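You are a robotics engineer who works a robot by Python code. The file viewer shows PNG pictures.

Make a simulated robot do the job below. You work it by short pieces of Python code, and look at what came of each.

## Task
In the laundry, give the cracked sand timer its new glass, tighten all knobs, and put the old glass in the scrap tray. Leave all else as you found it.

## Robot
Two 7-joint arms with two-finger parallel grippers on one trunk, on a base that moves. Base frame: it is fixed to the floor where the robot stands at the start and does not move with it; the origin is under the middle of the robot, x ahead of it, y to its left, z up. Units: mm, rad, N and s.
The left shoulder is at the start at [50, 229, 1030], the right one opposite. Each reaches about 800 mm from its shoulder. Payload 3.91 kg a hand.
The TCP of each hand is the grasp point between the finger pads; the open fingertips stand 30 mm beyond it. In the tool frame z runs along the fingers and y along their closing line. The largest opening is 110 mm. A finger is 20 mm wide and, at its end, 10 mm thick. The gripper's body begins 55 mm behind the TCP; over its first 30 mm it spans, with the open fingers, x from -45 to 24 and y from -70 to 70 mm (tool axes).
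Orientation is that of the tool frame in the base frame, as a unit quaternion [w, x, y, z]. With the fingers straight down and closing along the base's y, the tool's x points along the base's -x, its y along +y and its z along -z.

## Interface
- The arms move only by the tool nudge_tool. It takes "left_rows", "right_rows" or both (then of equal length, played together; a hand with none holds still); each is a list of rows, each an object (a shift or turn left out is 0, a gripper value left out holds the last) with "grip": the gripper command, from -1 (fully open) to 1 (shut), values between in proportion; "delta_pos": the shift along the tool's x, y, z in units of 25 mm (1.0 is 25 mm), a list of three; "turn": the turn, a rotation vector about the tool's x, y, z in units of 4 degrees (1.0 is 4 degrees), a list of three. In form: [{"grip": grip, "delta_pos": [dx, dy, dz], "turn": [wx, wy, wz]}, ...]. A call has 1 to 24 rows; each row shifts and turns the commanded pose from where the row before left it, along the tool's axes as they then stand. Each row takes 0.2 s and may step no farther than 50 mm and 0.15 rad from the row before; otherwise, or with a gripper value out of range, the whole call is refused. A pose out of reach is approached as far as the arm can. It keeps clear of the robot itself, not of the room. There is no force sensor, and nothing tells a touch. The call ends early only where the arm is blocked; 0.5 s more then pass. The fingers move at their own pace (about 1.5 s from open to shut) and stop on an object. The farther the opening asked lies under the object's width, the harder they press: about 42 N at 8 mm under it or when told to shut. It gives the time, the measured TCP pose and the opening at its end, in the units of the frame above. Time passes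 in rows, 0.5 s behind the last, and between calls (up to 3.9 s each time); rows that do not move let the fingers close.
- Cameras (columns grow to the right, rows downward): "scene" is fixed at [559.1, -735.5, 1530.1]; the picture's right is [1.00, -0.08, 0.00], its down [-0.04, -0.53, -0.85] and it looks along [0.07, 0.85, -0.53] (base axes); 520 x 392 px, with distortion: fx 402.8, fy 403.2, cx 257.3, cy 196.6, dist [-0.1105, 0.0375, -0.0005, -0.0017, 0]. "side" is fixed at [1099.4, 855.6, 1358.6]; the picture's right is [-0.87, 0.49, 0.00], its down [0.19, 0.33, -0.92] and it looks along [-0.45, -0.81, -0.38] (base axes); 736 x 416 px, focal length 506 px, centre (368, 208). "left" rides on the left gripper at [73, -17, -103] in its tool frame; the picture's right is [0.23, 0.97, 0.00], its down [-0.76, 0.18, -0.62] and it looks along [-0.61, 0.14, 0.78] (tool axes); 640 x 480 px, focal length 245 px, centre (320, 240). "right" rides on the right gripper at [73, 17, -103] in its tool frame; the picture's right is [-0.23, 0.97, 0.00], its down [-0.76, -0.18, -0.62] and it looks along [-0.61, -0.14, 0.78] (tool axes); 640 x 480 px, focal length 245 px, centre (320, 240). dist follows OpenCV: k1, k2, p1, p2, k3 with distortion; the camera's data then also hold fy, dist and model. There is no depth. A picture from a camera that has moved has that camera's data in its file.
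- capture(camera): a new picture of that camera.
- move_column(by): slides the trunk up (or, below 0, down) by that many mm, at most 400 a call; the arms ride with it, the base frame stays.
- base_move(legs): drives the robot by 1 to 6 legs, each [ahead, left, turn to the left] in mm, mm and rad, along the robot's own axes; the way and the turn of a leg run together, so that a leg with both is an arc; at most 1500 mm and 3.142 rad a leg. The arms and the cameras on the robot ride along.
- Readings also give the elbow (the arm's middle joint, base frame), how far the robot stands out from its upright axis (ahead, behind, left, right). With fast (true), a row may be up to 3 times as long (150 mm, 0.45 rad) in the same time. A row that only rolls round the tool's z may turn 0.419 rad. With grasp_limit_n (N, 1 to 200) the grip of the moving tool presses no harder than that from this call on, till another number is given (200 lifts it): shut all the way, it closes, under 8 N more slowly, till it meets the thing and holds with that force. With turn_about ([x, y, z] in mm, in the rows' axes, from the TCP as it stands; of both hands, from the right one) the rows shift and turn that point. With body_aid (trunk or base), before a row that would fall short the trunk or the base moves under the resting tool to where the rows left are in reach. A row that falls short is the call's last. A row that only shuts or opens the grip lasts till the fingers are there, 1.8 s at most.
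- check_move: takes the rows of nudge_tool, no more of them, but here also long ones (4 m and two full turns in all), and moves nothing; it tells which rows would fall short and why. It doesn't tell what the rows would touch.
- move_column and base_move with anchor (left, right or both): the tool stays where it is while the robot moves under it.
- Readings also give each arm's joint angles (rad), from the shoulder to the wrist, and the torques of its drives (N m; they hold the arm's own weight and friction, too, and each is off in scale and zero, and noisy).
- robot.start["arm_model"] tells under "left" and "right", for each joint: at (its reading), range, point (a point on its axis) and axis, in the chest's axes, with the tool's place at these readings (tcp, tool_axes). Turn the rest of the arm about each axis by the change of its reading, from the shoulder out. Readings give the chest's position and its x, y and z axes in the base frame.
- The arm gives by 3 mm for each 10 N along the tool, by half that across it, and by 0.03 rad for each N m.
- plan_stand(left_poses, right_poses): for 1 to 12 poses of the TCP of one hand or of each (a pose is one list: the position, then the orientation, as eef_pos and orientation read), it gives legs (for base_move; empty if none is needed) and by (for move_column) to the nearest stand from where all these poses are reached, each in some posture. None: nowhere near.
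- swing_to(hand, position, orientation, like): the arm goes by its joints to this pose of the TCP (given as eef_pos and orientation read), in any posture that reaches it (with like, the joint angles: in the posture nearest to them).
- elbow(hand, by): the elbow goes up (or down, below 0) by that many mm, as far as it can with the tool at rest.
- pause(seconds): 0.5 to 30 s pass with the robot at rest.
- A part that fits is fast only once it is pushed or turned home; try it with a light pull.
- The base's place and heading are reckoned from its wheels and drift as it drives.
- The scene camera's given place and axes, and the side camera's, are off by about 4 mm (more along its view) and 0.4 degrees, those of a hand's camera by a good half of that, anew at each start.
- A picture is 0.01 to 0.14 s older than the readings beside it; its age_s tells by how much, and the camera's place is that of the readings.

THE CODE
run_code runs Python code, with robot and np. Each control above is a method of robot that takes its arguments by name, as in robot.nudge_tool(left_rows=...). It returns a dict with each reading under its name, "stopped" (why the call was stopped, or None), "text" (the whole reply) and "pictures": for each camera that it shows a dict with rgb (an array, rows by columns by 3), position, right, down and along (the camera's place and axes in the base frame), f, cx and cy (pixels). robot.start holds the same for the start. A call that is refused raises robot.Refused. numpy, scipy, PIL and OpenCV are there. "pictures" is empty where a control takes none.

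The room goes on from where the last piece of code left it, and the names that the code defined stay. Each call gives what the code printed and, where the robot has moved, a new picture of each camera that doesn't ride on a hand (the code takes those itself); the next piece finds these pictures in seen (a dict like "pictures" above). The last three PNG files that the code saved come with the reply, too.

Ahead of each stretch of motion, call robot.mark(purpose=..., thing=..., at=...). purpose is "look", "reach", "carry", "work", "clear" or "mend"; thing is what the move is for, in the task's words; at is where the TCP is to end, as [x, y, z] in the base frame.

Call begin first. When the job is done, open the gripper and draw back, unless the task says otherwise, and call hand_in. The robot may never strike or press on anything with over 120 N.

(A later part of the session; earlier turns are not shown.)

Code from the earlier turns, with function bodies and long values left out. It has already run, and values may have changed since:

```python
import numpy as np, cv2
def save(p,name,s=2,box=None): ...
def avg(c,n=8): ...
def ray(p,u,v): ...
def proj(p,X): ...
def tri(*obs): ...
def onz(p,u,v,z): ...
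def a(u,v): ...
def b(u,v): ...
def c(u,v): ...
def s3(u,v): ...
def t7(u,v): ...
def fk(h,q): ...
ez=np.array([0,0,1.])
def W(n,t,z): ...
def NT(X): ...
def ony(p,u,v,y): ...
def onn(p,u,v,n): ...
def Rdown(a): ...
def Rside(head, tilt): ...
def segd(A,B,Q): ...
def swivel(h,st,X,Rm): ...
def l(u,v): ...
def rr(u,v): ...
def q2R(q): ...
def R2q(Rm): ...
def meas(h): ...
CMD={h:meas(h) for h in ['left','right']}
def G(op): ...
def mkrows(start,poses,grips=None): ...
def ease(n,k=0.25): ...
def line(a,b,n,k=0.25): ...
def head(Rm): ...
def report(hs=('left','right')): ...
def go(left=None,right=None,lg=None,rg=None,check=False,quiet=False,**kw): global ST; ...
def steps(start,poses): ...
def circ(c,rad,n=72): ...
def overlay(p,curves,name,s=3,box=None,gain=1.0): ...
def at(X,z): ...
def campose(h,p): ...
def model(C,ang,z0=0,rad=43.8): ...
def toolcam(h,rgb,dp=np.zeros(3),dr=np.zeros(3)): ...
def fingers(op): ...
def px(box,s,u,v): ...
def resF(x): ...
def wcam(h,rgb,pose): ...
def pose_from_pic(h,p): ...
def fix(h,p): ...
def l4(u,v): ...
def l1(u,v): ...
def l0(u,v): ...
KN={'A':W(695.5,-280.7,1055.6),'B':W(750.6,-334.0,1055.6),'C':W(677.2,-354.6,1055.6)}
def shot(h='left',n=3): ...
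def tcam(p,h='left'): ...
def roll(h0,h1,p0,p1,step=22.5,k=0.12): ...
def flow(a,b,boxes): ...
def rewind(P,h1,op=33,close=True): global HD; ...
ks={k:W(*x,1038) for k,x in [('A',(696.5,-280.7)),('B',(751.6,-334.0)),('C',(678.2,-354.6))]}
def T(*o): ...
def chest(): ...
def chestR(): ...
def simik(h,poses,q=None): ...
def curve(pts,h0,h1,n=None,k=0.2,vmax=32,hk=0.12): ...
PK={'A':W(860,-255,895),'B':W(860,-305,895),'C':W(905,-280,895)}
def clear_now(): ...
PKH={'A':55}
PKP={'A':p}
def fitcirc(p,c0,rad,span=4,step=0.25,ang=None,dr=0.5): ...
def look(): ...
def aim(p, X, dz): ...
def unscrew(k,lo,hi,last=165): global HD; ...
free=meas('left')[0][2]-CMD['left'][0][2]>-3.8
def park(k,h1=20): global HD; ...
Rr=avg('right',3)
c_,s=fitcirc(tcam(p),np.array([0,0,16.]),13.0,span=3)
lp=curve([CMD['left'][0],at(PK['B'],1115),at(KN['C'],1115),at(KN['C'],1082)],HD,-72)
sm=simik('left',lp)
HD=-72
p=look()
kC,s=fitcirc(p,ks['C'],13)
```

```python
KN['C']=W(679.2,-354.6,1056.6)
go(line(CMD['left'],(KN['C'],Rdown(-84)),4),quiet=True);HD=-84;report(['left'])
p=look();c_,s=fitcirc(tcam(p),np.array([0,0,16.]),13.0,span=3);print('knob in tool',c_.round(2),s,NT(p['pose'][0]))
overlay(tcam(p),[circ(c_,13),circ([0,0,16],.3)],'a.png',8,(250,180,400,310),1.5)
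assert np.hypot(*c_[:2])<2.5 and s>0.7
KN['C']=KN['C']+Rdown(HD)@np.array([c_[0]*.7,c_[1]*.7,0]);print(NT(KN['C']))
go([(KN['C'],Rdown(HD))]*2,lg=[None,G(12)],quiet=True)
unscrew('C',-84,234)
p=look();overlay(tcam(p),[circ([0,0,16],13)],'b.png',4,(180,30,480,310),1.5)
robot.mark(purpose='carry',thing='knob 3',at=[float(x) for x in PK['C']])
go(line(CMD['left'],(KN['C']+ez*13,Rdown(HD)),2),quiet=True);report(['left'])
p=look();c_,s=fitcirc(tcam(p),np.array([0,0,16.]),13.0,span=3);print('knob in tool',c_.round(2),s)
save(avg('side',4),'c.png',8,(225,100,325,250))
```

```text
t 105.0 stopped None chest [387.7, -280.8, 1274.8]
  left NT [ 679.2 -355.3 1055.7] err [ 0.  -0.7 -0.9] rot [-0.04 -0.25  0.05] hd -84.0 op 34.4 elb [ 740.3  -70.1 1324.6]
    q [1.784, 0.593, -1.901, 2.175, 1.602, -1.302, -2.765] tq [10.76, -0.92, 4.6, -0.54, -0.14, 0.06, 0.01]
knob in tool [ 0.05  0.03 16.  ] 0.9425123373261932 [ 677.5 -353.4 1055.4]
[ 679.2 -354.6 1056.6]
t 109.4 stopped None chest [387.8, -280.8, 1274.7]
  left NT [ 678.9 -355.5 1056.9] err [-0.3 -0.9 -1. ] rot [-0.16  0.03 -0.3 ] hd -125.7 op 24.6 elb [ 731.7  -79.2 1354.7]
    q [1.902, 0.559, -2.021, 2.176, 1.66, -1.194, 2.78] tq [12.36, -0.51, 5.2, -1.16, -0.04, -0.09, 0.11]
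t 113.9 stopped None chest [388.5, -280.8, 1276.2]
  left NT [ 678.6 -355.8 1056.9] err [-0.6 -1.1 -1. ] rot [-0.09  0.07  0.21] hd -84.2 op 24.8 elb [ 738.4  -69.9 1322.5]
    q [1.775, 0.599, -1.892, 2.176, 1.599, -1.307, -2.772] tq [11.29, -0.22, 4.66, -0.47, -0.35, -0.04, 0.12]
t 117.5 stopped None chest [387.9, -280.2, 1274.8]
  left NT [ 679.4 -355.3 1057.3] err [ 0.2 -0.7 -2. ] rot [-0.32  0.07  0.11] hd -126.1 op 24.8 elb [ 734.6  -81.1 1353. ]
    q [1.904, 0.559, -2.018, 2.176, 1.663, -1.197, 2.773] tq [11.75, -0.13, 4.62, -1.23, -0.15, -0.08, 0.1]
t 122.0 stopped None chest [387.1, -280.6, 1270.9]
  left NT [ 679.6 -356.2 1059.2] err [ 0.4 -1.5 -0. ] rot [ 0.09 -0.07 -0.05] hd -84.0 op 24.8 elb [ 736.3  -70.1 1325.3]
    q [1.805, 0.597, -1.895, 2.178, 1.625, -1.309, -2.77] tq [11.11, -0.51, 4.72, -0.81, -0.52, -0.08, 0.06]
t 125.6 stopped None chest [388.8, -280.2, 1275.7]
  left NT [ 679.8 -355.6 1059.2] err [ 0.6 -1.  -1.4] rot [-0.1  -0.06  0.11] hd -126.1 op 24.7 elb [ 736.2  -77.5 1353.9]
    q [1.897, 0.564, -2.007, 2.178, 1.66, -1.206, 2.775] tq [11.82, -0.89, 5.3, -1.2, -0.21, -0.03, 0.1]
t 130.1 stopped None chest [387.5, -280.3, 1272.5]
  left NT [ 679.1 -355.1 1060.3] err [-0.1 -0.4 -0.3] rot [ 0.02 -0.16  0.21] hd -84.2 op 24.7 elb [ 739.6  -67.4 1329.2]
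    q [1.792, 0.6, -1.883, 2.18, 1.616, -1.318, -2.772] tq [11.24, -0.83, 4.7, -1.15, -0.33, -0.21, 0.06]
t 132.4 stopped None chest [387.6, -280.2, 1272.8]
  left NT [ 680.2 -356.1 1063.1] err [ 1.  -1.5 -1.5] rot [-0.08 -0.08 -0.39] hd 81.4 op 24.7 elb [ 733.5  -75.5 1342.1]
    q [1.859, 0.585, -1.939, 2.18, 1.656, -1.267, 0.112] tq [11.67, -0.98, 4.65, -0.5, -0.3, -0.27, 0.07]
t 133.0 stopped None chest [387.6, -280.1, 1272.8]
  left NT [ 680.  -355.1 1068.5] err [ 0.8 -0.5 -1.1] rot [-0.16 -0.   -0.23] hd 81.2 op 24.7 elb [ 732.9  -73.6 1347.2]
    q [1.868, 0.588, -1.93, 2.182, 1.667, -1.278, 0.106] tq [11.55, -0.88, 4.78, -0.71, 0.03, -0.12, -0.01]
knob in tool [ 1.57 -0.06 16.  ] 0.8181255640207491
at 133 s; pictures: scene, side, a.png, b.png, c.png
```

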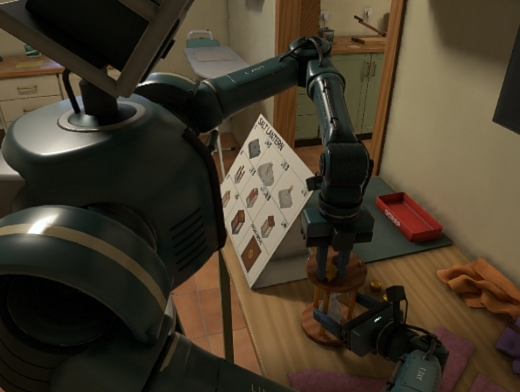

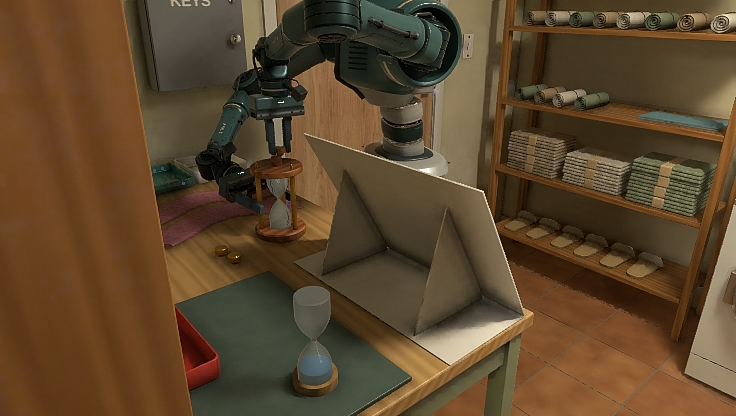

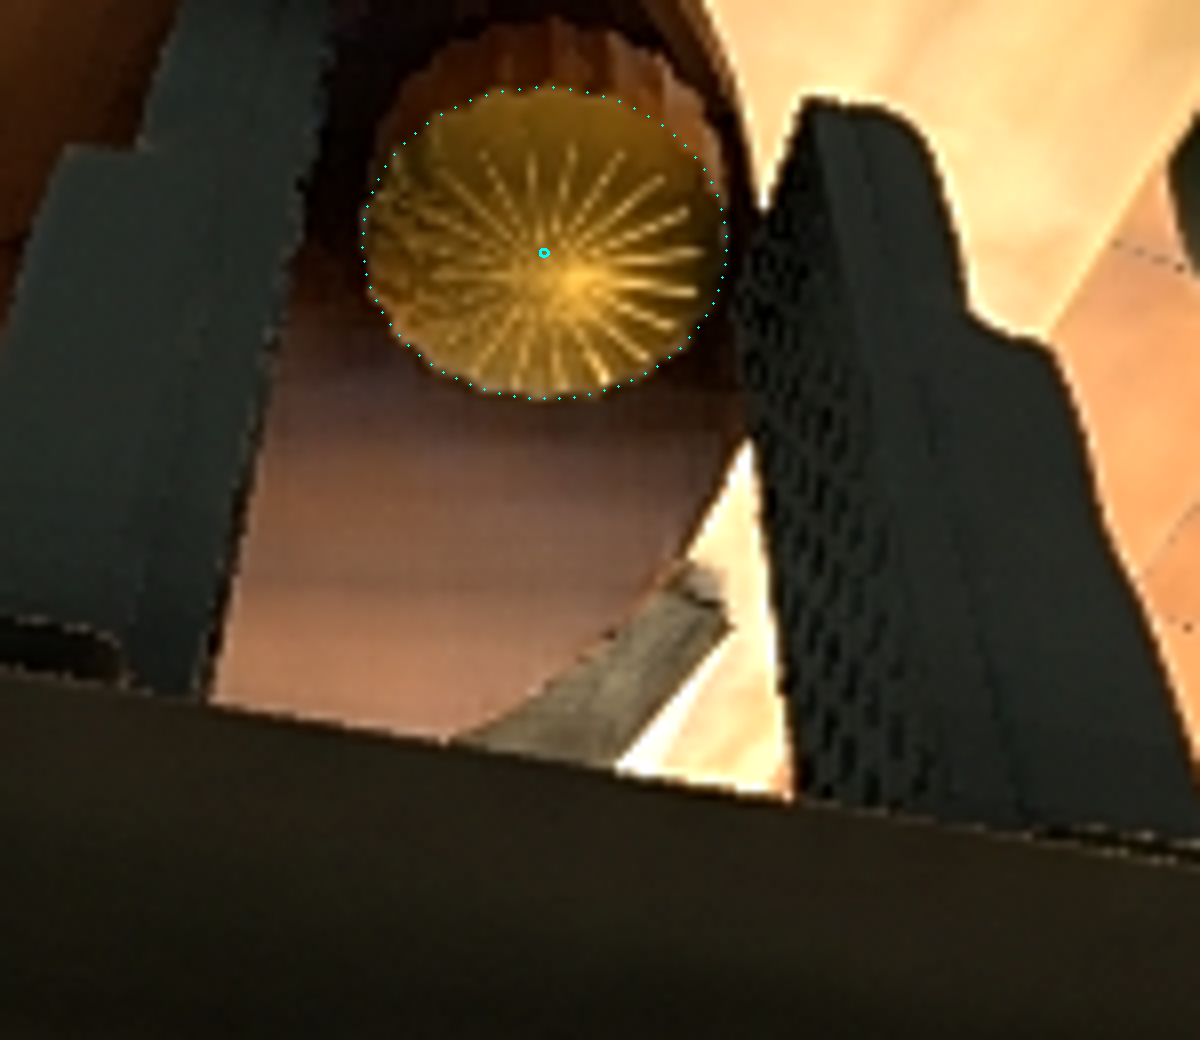

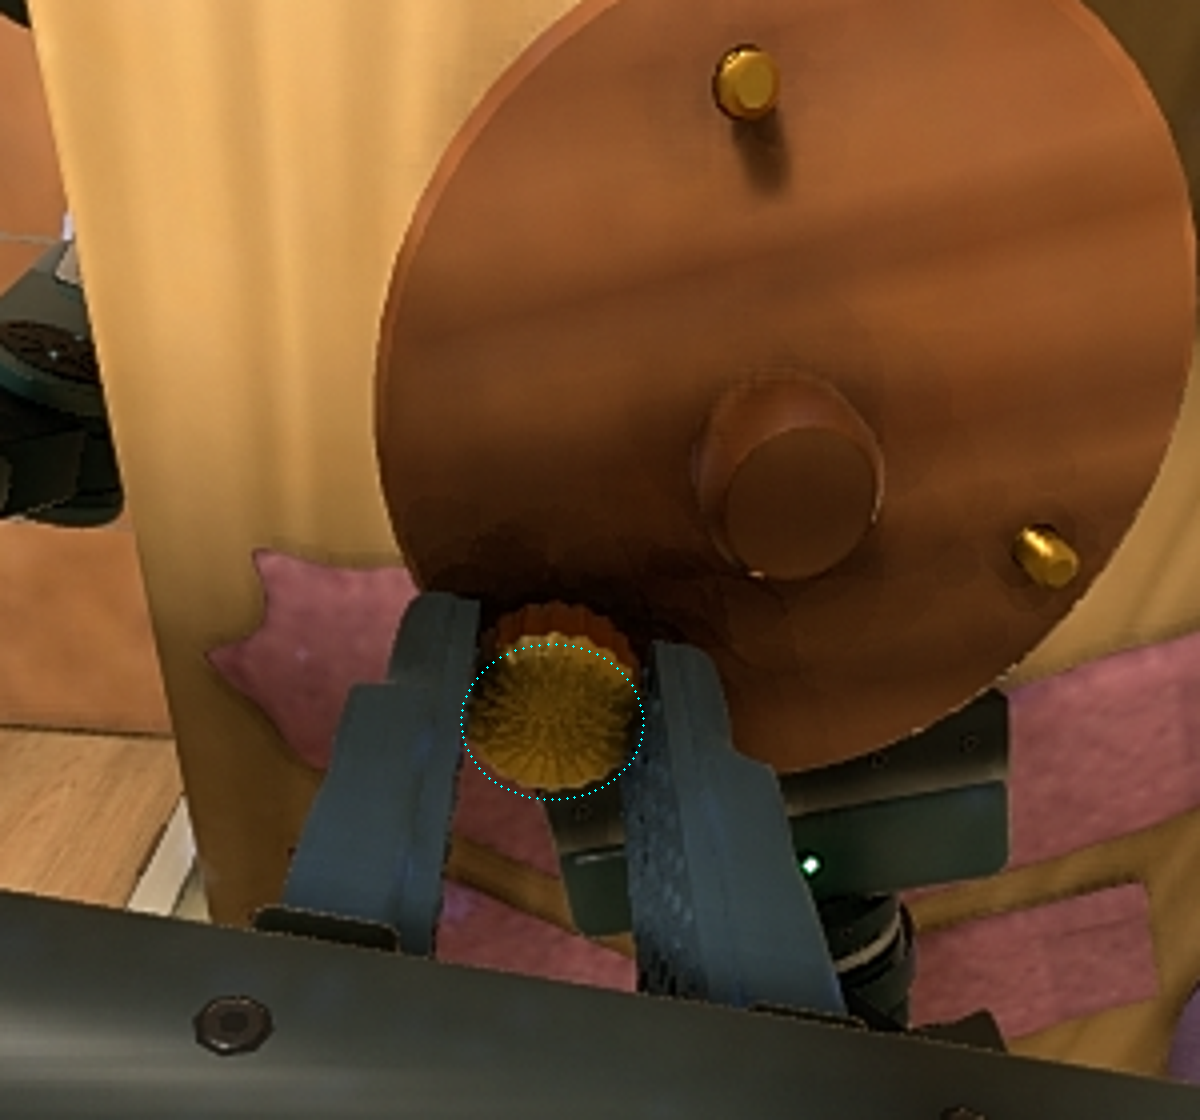

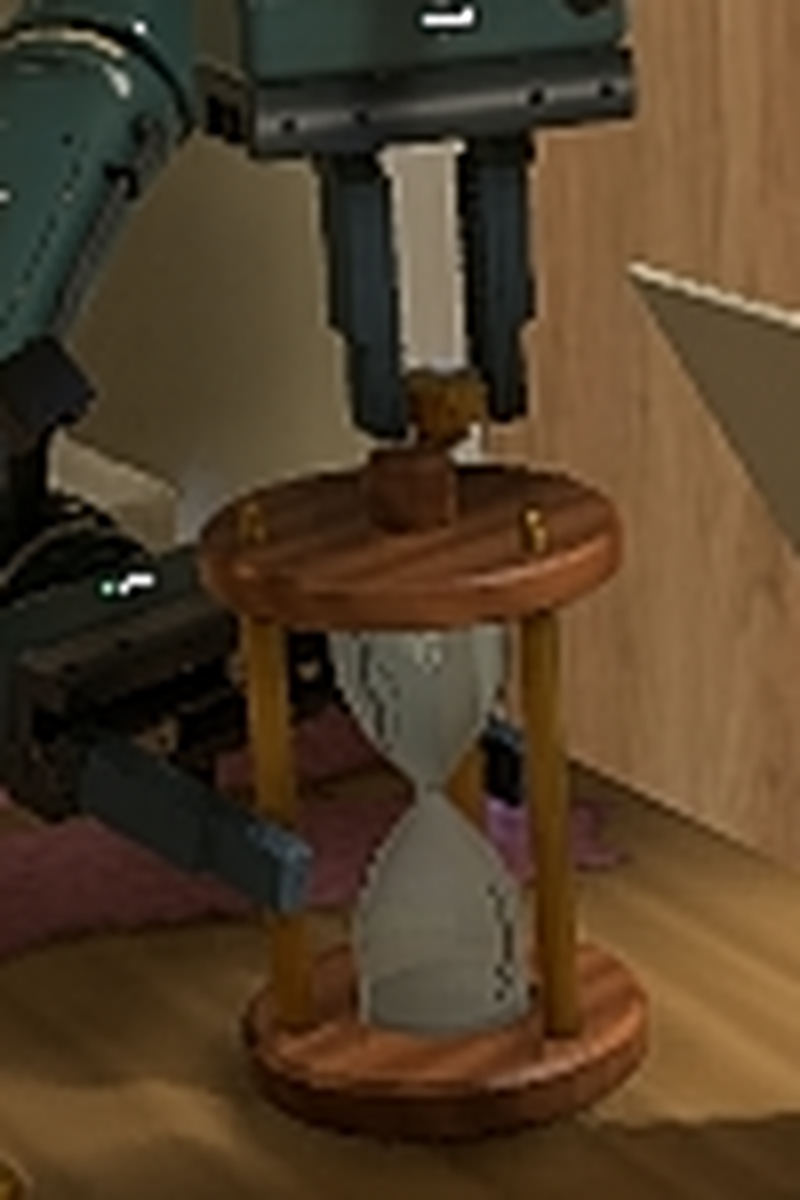

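```python
for nm,X in [('C1',W(858,-208,894)),('C2',W(868,-352,894)),('C3',W(905,-232,894)),('C4',W(908,-330,894)),('pl1',W(945,-275,905)),('pl2',W(940,-320,905)),('pl3',W(900,-100,909)),('pl4',W(930,-110,909)),('gl',W(900,-60,1010)),('gl2',W(930,-20,1010)),('new',W(941,150,1010))]:
    lp=curve([CMD['left'][0],at(KN['C'],1110),at(X,1110),X],HD,20)
    sm=simik('left',lp);print(nm,round(sm[-1][2]),sm[-1][0].round(2),sm[-1][1])
```

```text
C1 23 [ 1.48  0.84 -2.06  1.56  1.51 -1.01 -1.75] [7.128e+02 1.100e+00 1.244e+03]
C2 34 [ 1.43  0.45 -1.98  1.29  1.57 -1.08 -1.62] [ 746.  -115.9 1224.6]
C3 37 [ 1.44  0.71 -2.    1.31  1.61 -1.05 -1.88] [ 729.2  -38.2 1232.1]
C4 30 [ 1.41  0.45 -1.95  1.13  1.63 -1.1  -1.8 ] [ 745.  -116.2 1218.7]
pl1 33 [ 1.41  0.52 -1.93  1.03  1.68 -1.13 -1.99] [ 742.5  -92.8 1222.2]
pl2 29 [ 1.4   0.42 -1.92  0.97  1.68 -1.14 -1.94] [ 745.6 -126.1 1217.5]
pl3 33 [ 1.51  1.01 -2.06  1.39  1.64 -1.03 -2.12] [ 685.3   44.5 1252.1]
pl4 41 [ 1.47  0.92 -2.01  1.23  1.69 -1.06 -2.2 ] [ 701.3   20.7 1243.8]
gl 82 [ 1.74  1.18 -2.03  1.5   1.66 -1.27 -2.2 ] [ 650.1   83.3 1286.2]
gl2 86 [ 1.71  1.15 -2.02  1.3   1.72 -1.28 -2.38] [ 657.7   76.2 1283.6]
new 78 [ 1.61  1.15 -2.02  0.71  1.9  -1.32 -2.98] [ 657.9   76.2 1269.2]
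at 133 s; pictures: none, as the robot has not moved
```

```python
PK['C']=W(903,-228,894)
robot.mark(purpose='carry',thing='knob 3',at=[float(x) for x in PK['C']])
park('C',20)
Rr=avg('right',3);save(Rr,'a.png',5,(440,120,640,300))
assert meas('left')[0][2]-CMD['left'][0][2]>-1.5
robot.mark(purpose='clear',thing='knob 3',at=[float(x) for x in PK['C']])
go([CMD['left']],lg=[G(34)],quiet=True);report(['left'])
PKH['C']=HD;p=look();PKP['C']=p
c_,s=fitcirc(tcam(p),np.array([0,0,16.]),13.0,span=3);print('knob in tool',c_.round(2),s)
CC=W(709.2,-322.8,1056)
robot.mark(purpose='reach',thing='top plate',at=[float(x) for x in CC])
lp=curve([CMD['left'][0],at(PK['C'],1115),at(CC,1115),at(CC,1082)],HD,46.8)
sm=simik('left',lp);print(len(lp),min(round(o[2]) for o in sm),sm[-1][0].round(2))
go(lp,quiet=True);HD=46.8;report(['left'])
p=look();Lk=p
overlay(p,[circ(W(708.8,-323,1042),9)]+[circ(at(x,1031),2.3) for x in ks.values()],'b.png',4,(170,20,470,310),1.5)
```

```text
19 37
t 137.1 stopped None chest [387.5, -281.0, 1274.2]
  left NT [ 904.2 -228.7  894.7] err [ 1.2 -0.7  0.7] rot [ 0.14 -0.08 -0.01] hd 20.0 op 24.7 elb [ 727.   -34.1 1229.2]
    q [1.419, 0.719, -1.97, 1.312, 1.583, -1.063, -1.881] tq [12.72, -0.06, 4.19, -0.38, -0.07, 0.24, -0.01]
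clear 34
t 137.7 stopped None chest [387.7, -281.0, 1274.1]
  left NT [ 903.6 -229.6  891.9] err [ 0.6 -1.6 -2.1] rot [ 0.22  0.06 -0.01] hd 20.0 op 33.7 elb [ 726.5  -35.6 1231.8]
    q [1.417, 0.719, -1.97, 1.311, 1.583, -1.059, -1.881] tq [13.58, 0.0, 4.5, -0.3, -0.05, -0.02, 0.03]
knob in tool [ 0.85 -0.32 16.  ] 0.6811299032341457
16 39 [ 1.84  0.74 -1.88  2.17  1.67 -1.36 -0.64]
t 141.4 stopped None chest [387.8, -280.1, 1273.0]
  left NT [ 710.4 -323.9 1080.8] err [ 1.2 -1.1 -1.2] rot [-0.16  0.04 -0.15] hd 47.0 op 33.7 elb [ 719.4  -30.3 1340.1]
    q [1.876, 0.731, -1.909, 2.166, 1.684, -1.335, -0.642] tq [10.77, -1.22, 4.55, -0.43, -0.16, 0.03, 0.05]
at 141 s; pictures: scene, side, a.png, b.png
```

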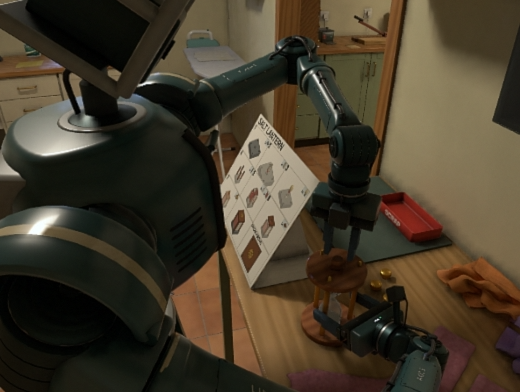

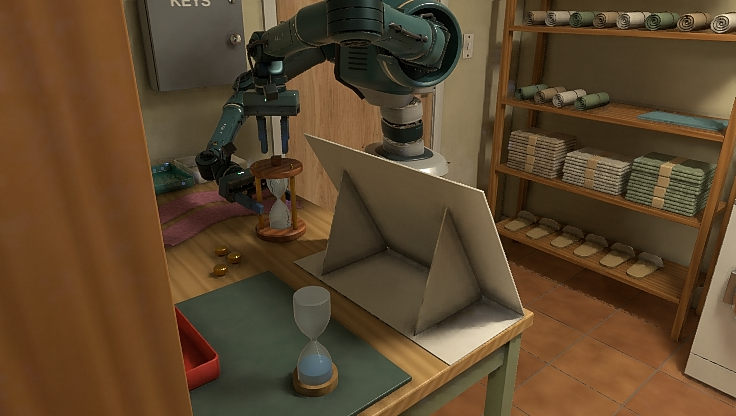

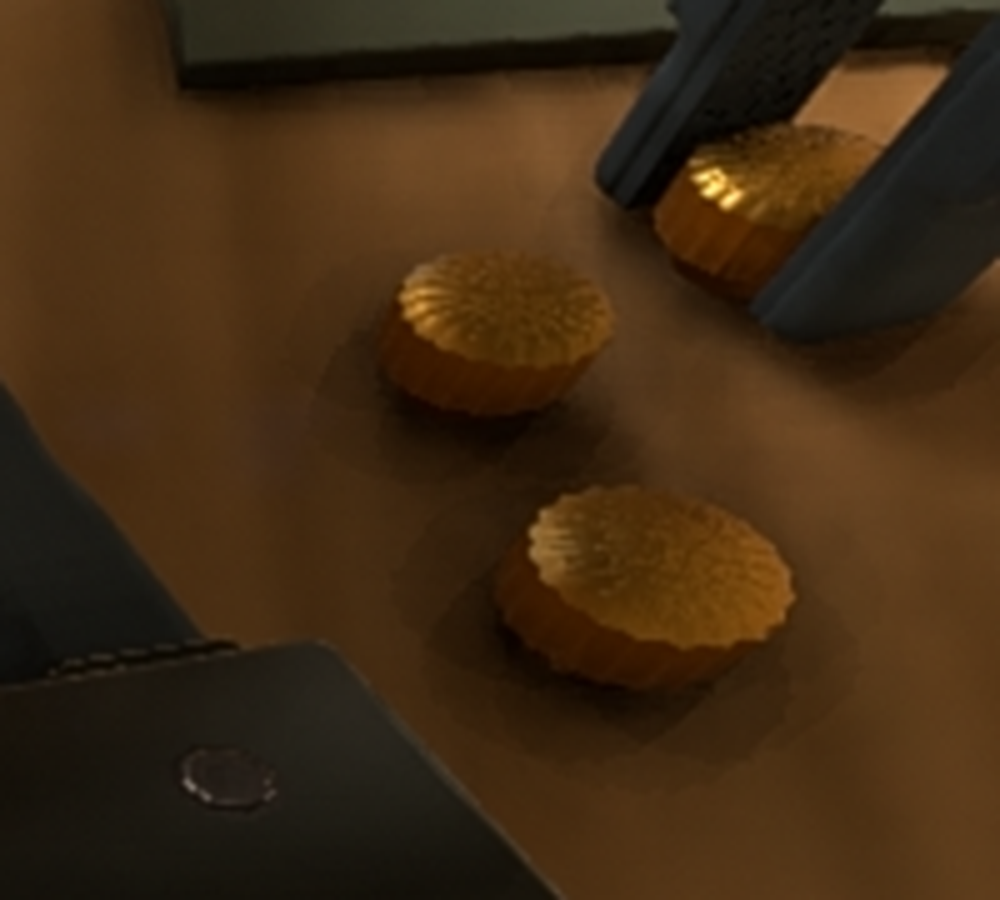

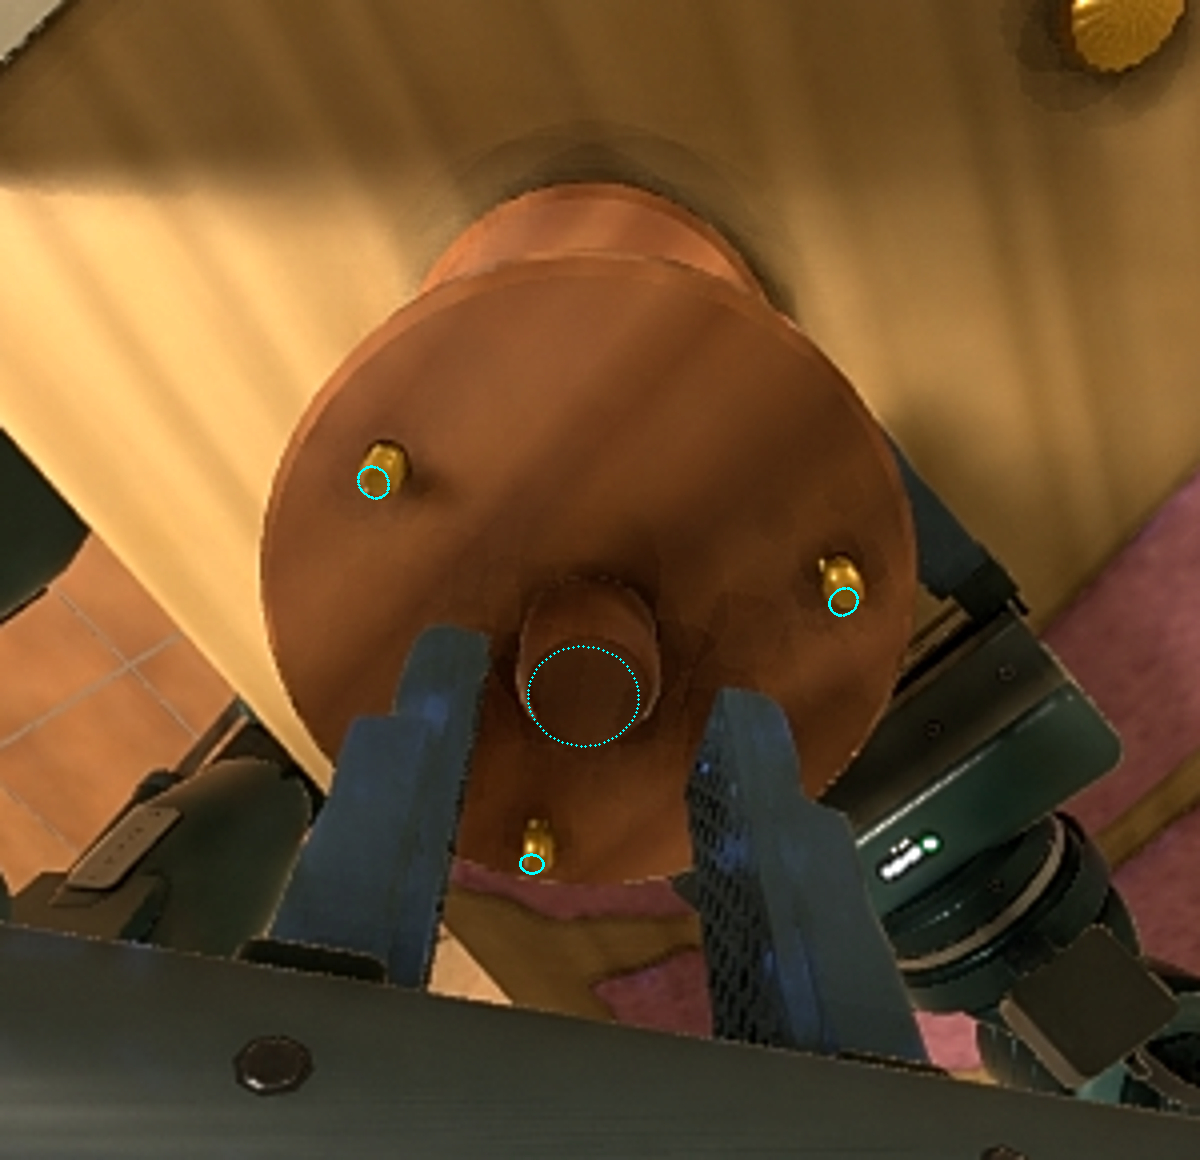

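```python
hC,s=fitcirc(p,W(708.8,-323,1042),9.3,span=3);print(NT(hC),s)
pC,s=fitcirc(p,W(708.8,-323,1018),58,span=3);print(NT(pC),s,NT(p['pose'][0]))
tg=aim(p,at(pC,1038),16);print(NT(tg))
CC=at(CMD['left'][0]+(tg-CMD['left'][0])*0.75,tg[2]);print(NT(CC))
go(line(CMD['left'],(CC,Rdown(HD)),4),quiet=True);report(['left'])
p=look();c_,s=fitcirc(tcam(p),np.array([0,0,36.]),58,span=3);print('plate in tool',c_.round(2),s,NT(p['pose'][0]))
c2,s=fitcirc(tcam(p),np.array([0,0,12.]),9.3,span=3);print('handle in tool',c2.round(2),s)
overlay(tcam(p),[circ(c_,58),circ(c2,9.3),circ([0,0,12],.3)],'b.png',4,(170,40,470,320),1.5)
```

```text
[ 711.1 -323.4 1042. ] 0.507285738032577
[ 709.4 -322.9 1018. ] 0.5795352741596521 [ 710.9 -322.5 1081.2]
[ 707.7 -323.2 1054.8]
[ 708.1 -323.1 1054.8]
t 142.6 stopped None chest [387.8, -280.1, 1273.0]
  left NT [ 709.  -323.7 1052.6] err [ 1.  -0.6 -2.2] rot [-0.16  0.04 -0.15] hd 47.0 op 33.7 elb [ 722.5  -36.  1323.6]
    q [1.817, 0.721, -1.944, 2.164, 1.606, -1.293, -0.62] tq [10.98, -0.63, 4.58, 0.02, -0.13, 0.05, 0.07]
plate in tool [ 0.36 -0.46 36.  ] 0.5516364891645292 [ 707.8 -323.4 1054.3]
handle in tool [ 0.35 -0.26 12.  ] 0.5363238462685181
at 143 s; pictures: scene, side, b.png
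```

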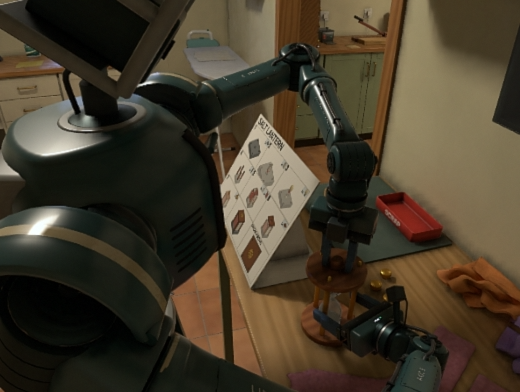

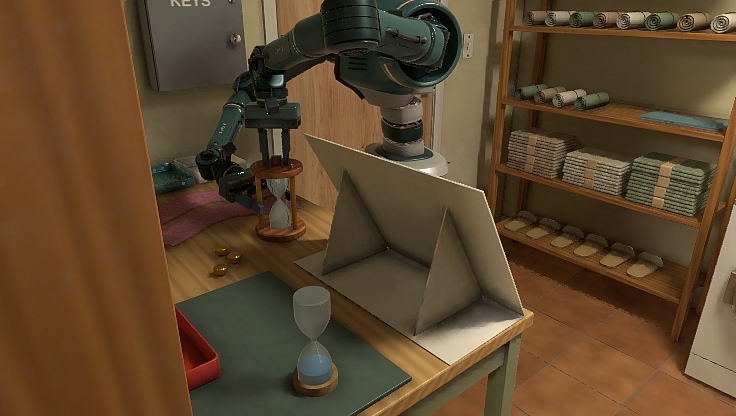

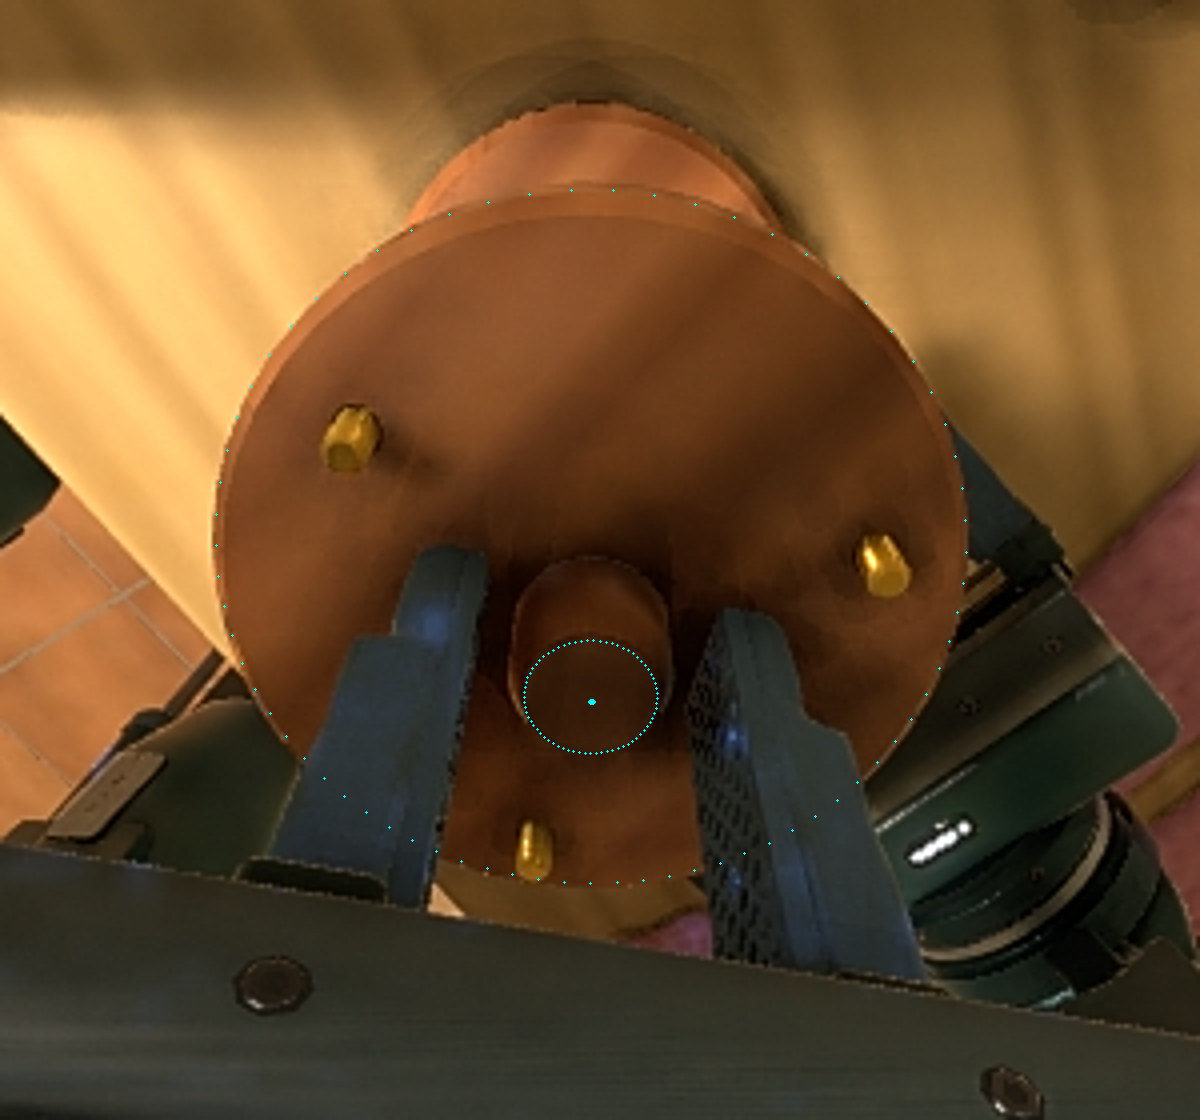

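```python
go([CMD['left']],lg=[G(8)],quiet=True);report(['left'])
PL0=look();RL0=avg('right',4);PL0z=meas('left')[0].copy()
robot.mark(purpose='work',thing='top plate (lift off the studs)',at=[float(x) for x in CC+ez*32])
go([(CC+ez*d,Rdown(HD)) for d in (2,6,11,17,23,28,32)])
PL1=look();RL1=avg('right',4)
save(PL1,'a.png',4,(170,40,470,320));save(RL1,'b.png',2)
save(avg('side',4),'c.png',8,(225,100,325,250))
```

```text
t 143.4 stopped None chest [387.7, -280.1, 1273.0]
  left NT [ 709.2 -324.1 1054.1] err [ 1.2 -1.  -0.7] rot [-0.16  0.04 -0.15] hd 47.0 op 22.2 elb [ 726.7  -33.8 1328.4]
    q [1.817, 0.721, -1.943, 2.164, 1.609, -1.295, -0.621] tq [10.54, -1.27, 4.39, -0.11, -0.15, 0.01, 0.08]
t 145.2 stopped None chest [387.8, -280.2, 1273.3]
  left NT [ 708.8 -323.9 1086.4] err [ 0.7 -0.8 -0.4] rot [-0.16  0.04 -0.15] hd 47.0 op 22.2 elb [ 718.9  -31.2 1342.1]
    q [1.89, 0.73, -1.909, 2.168, 1.698, -1.337, -0.642] tq [11.38, -0.73, 5.03, -0.57, -0.03, -0.1, 0.1]
  right NT [ 719.6 -357.3  937.4] err [ 0.1 -1.5 -0.7] rot [-0.23  0.34  0.12] hd 106.2 op 86.7 elb [ 558.1 -691.6 1126.7]
    q [1.094, 0.161, -1.785, 1.049, -0.349, 1.079, -1.97] tq [20.08, -1.95, 6.87, 2.25, 0.53, 0.39, -0.16]
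at 145 s; pictures: scene, side, a.png, b.png, c.png
```

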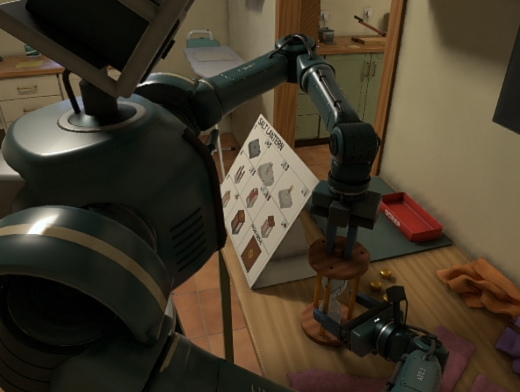

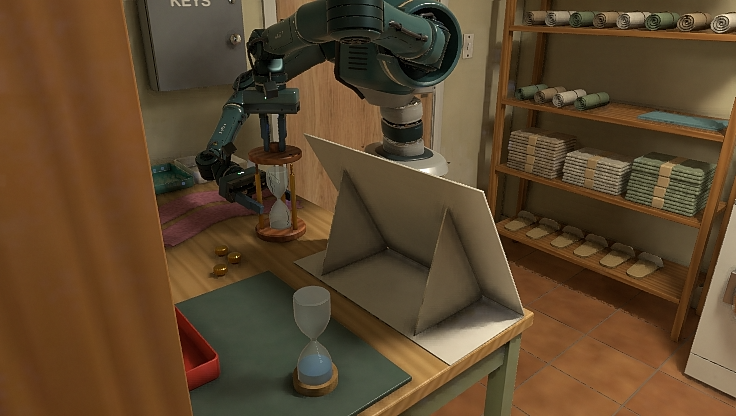

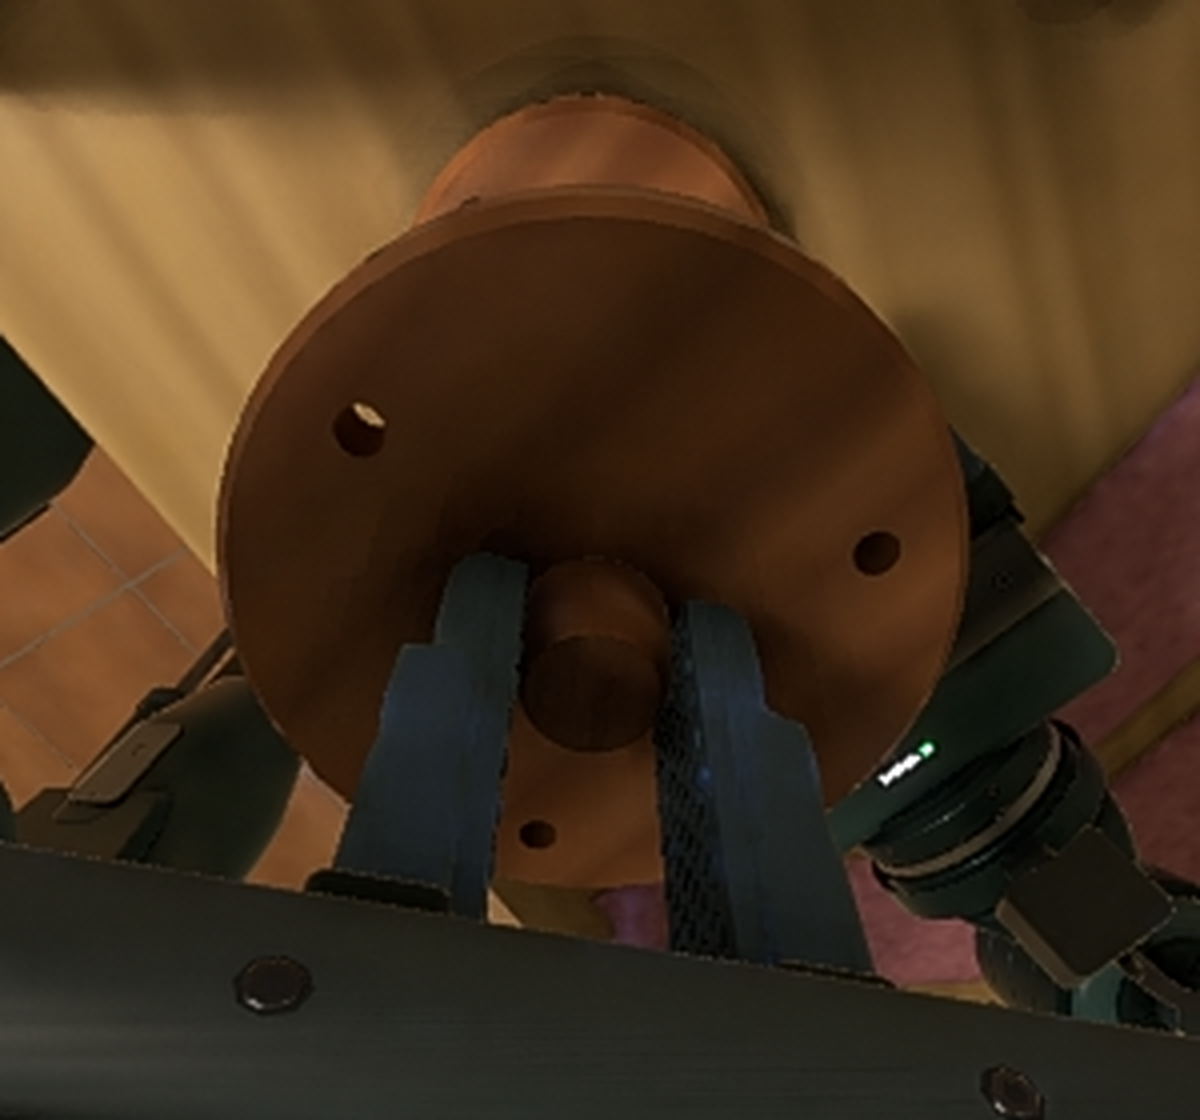

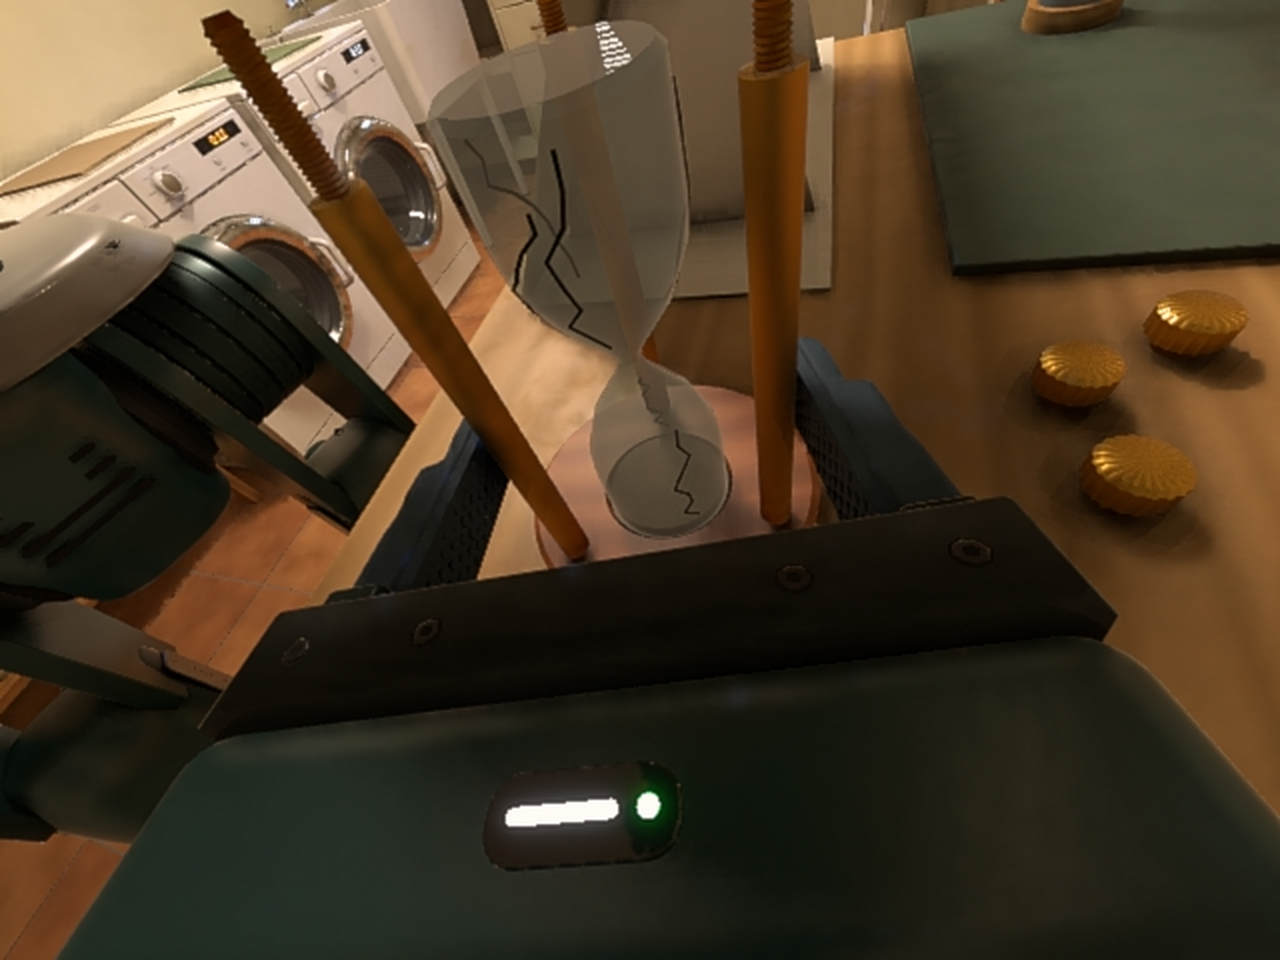

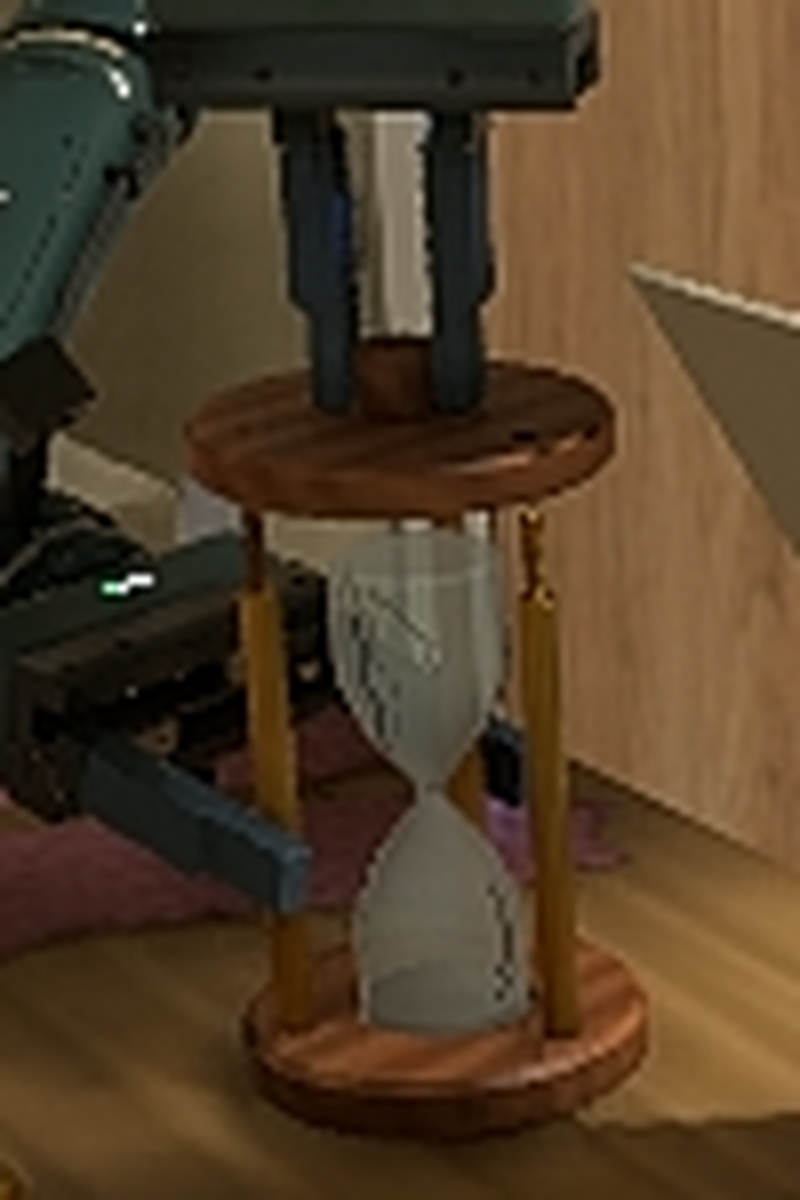

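```python
PP=W(952,-312,904.5)
robot.mark(purpose='carry',thing='top plate',at=[float(x) for x in PP])
lp=curve([CMD['left'][0],at(CC,1112),at(PP,1112),PP+ez*22],HD,HD)
lp+=[(PP+ez*d,Rdown(HD)) for d in (12,5,0)]
cl=[round(o[2]) for o in simik('left',lp)];print(len(lp),cl)
assert min(cl)>20
go(lp,quiet=True);report(['left']);print('clear',clear_now())
PL2=look();save(PL2,'a.png',2)
save(avg('side',4),'c.png',5,(160,90,380,300))
save(avg('right',2),'b.png',1.5)
```

```text
18 [144, 150, 152, 154, 153, 150, 145, 137, 124, 109, 93, 77, 61, 49, 43, 37, 33, 30]
t 149.0 stopped None chest [388.1, -280.1, 1276.9]
  left NT [ 951.4 -312.5  904.6] err [-0.6 -0.5  0.1] rot [-0.16  0.04 -0.15] hd 47.0 op 22.2 elb [ 746.9 -130.7 1214.3]
    q [1.381, 0.403, -1.894, 0.894, 1.684, -1.147, -1.531] tq [14.17, -0.73, 3.31, -0.64, 0.1, -0.21, 0.04]
clear 27
at 149 s; pictures: scene, side, a.png, c.png, b.png
```

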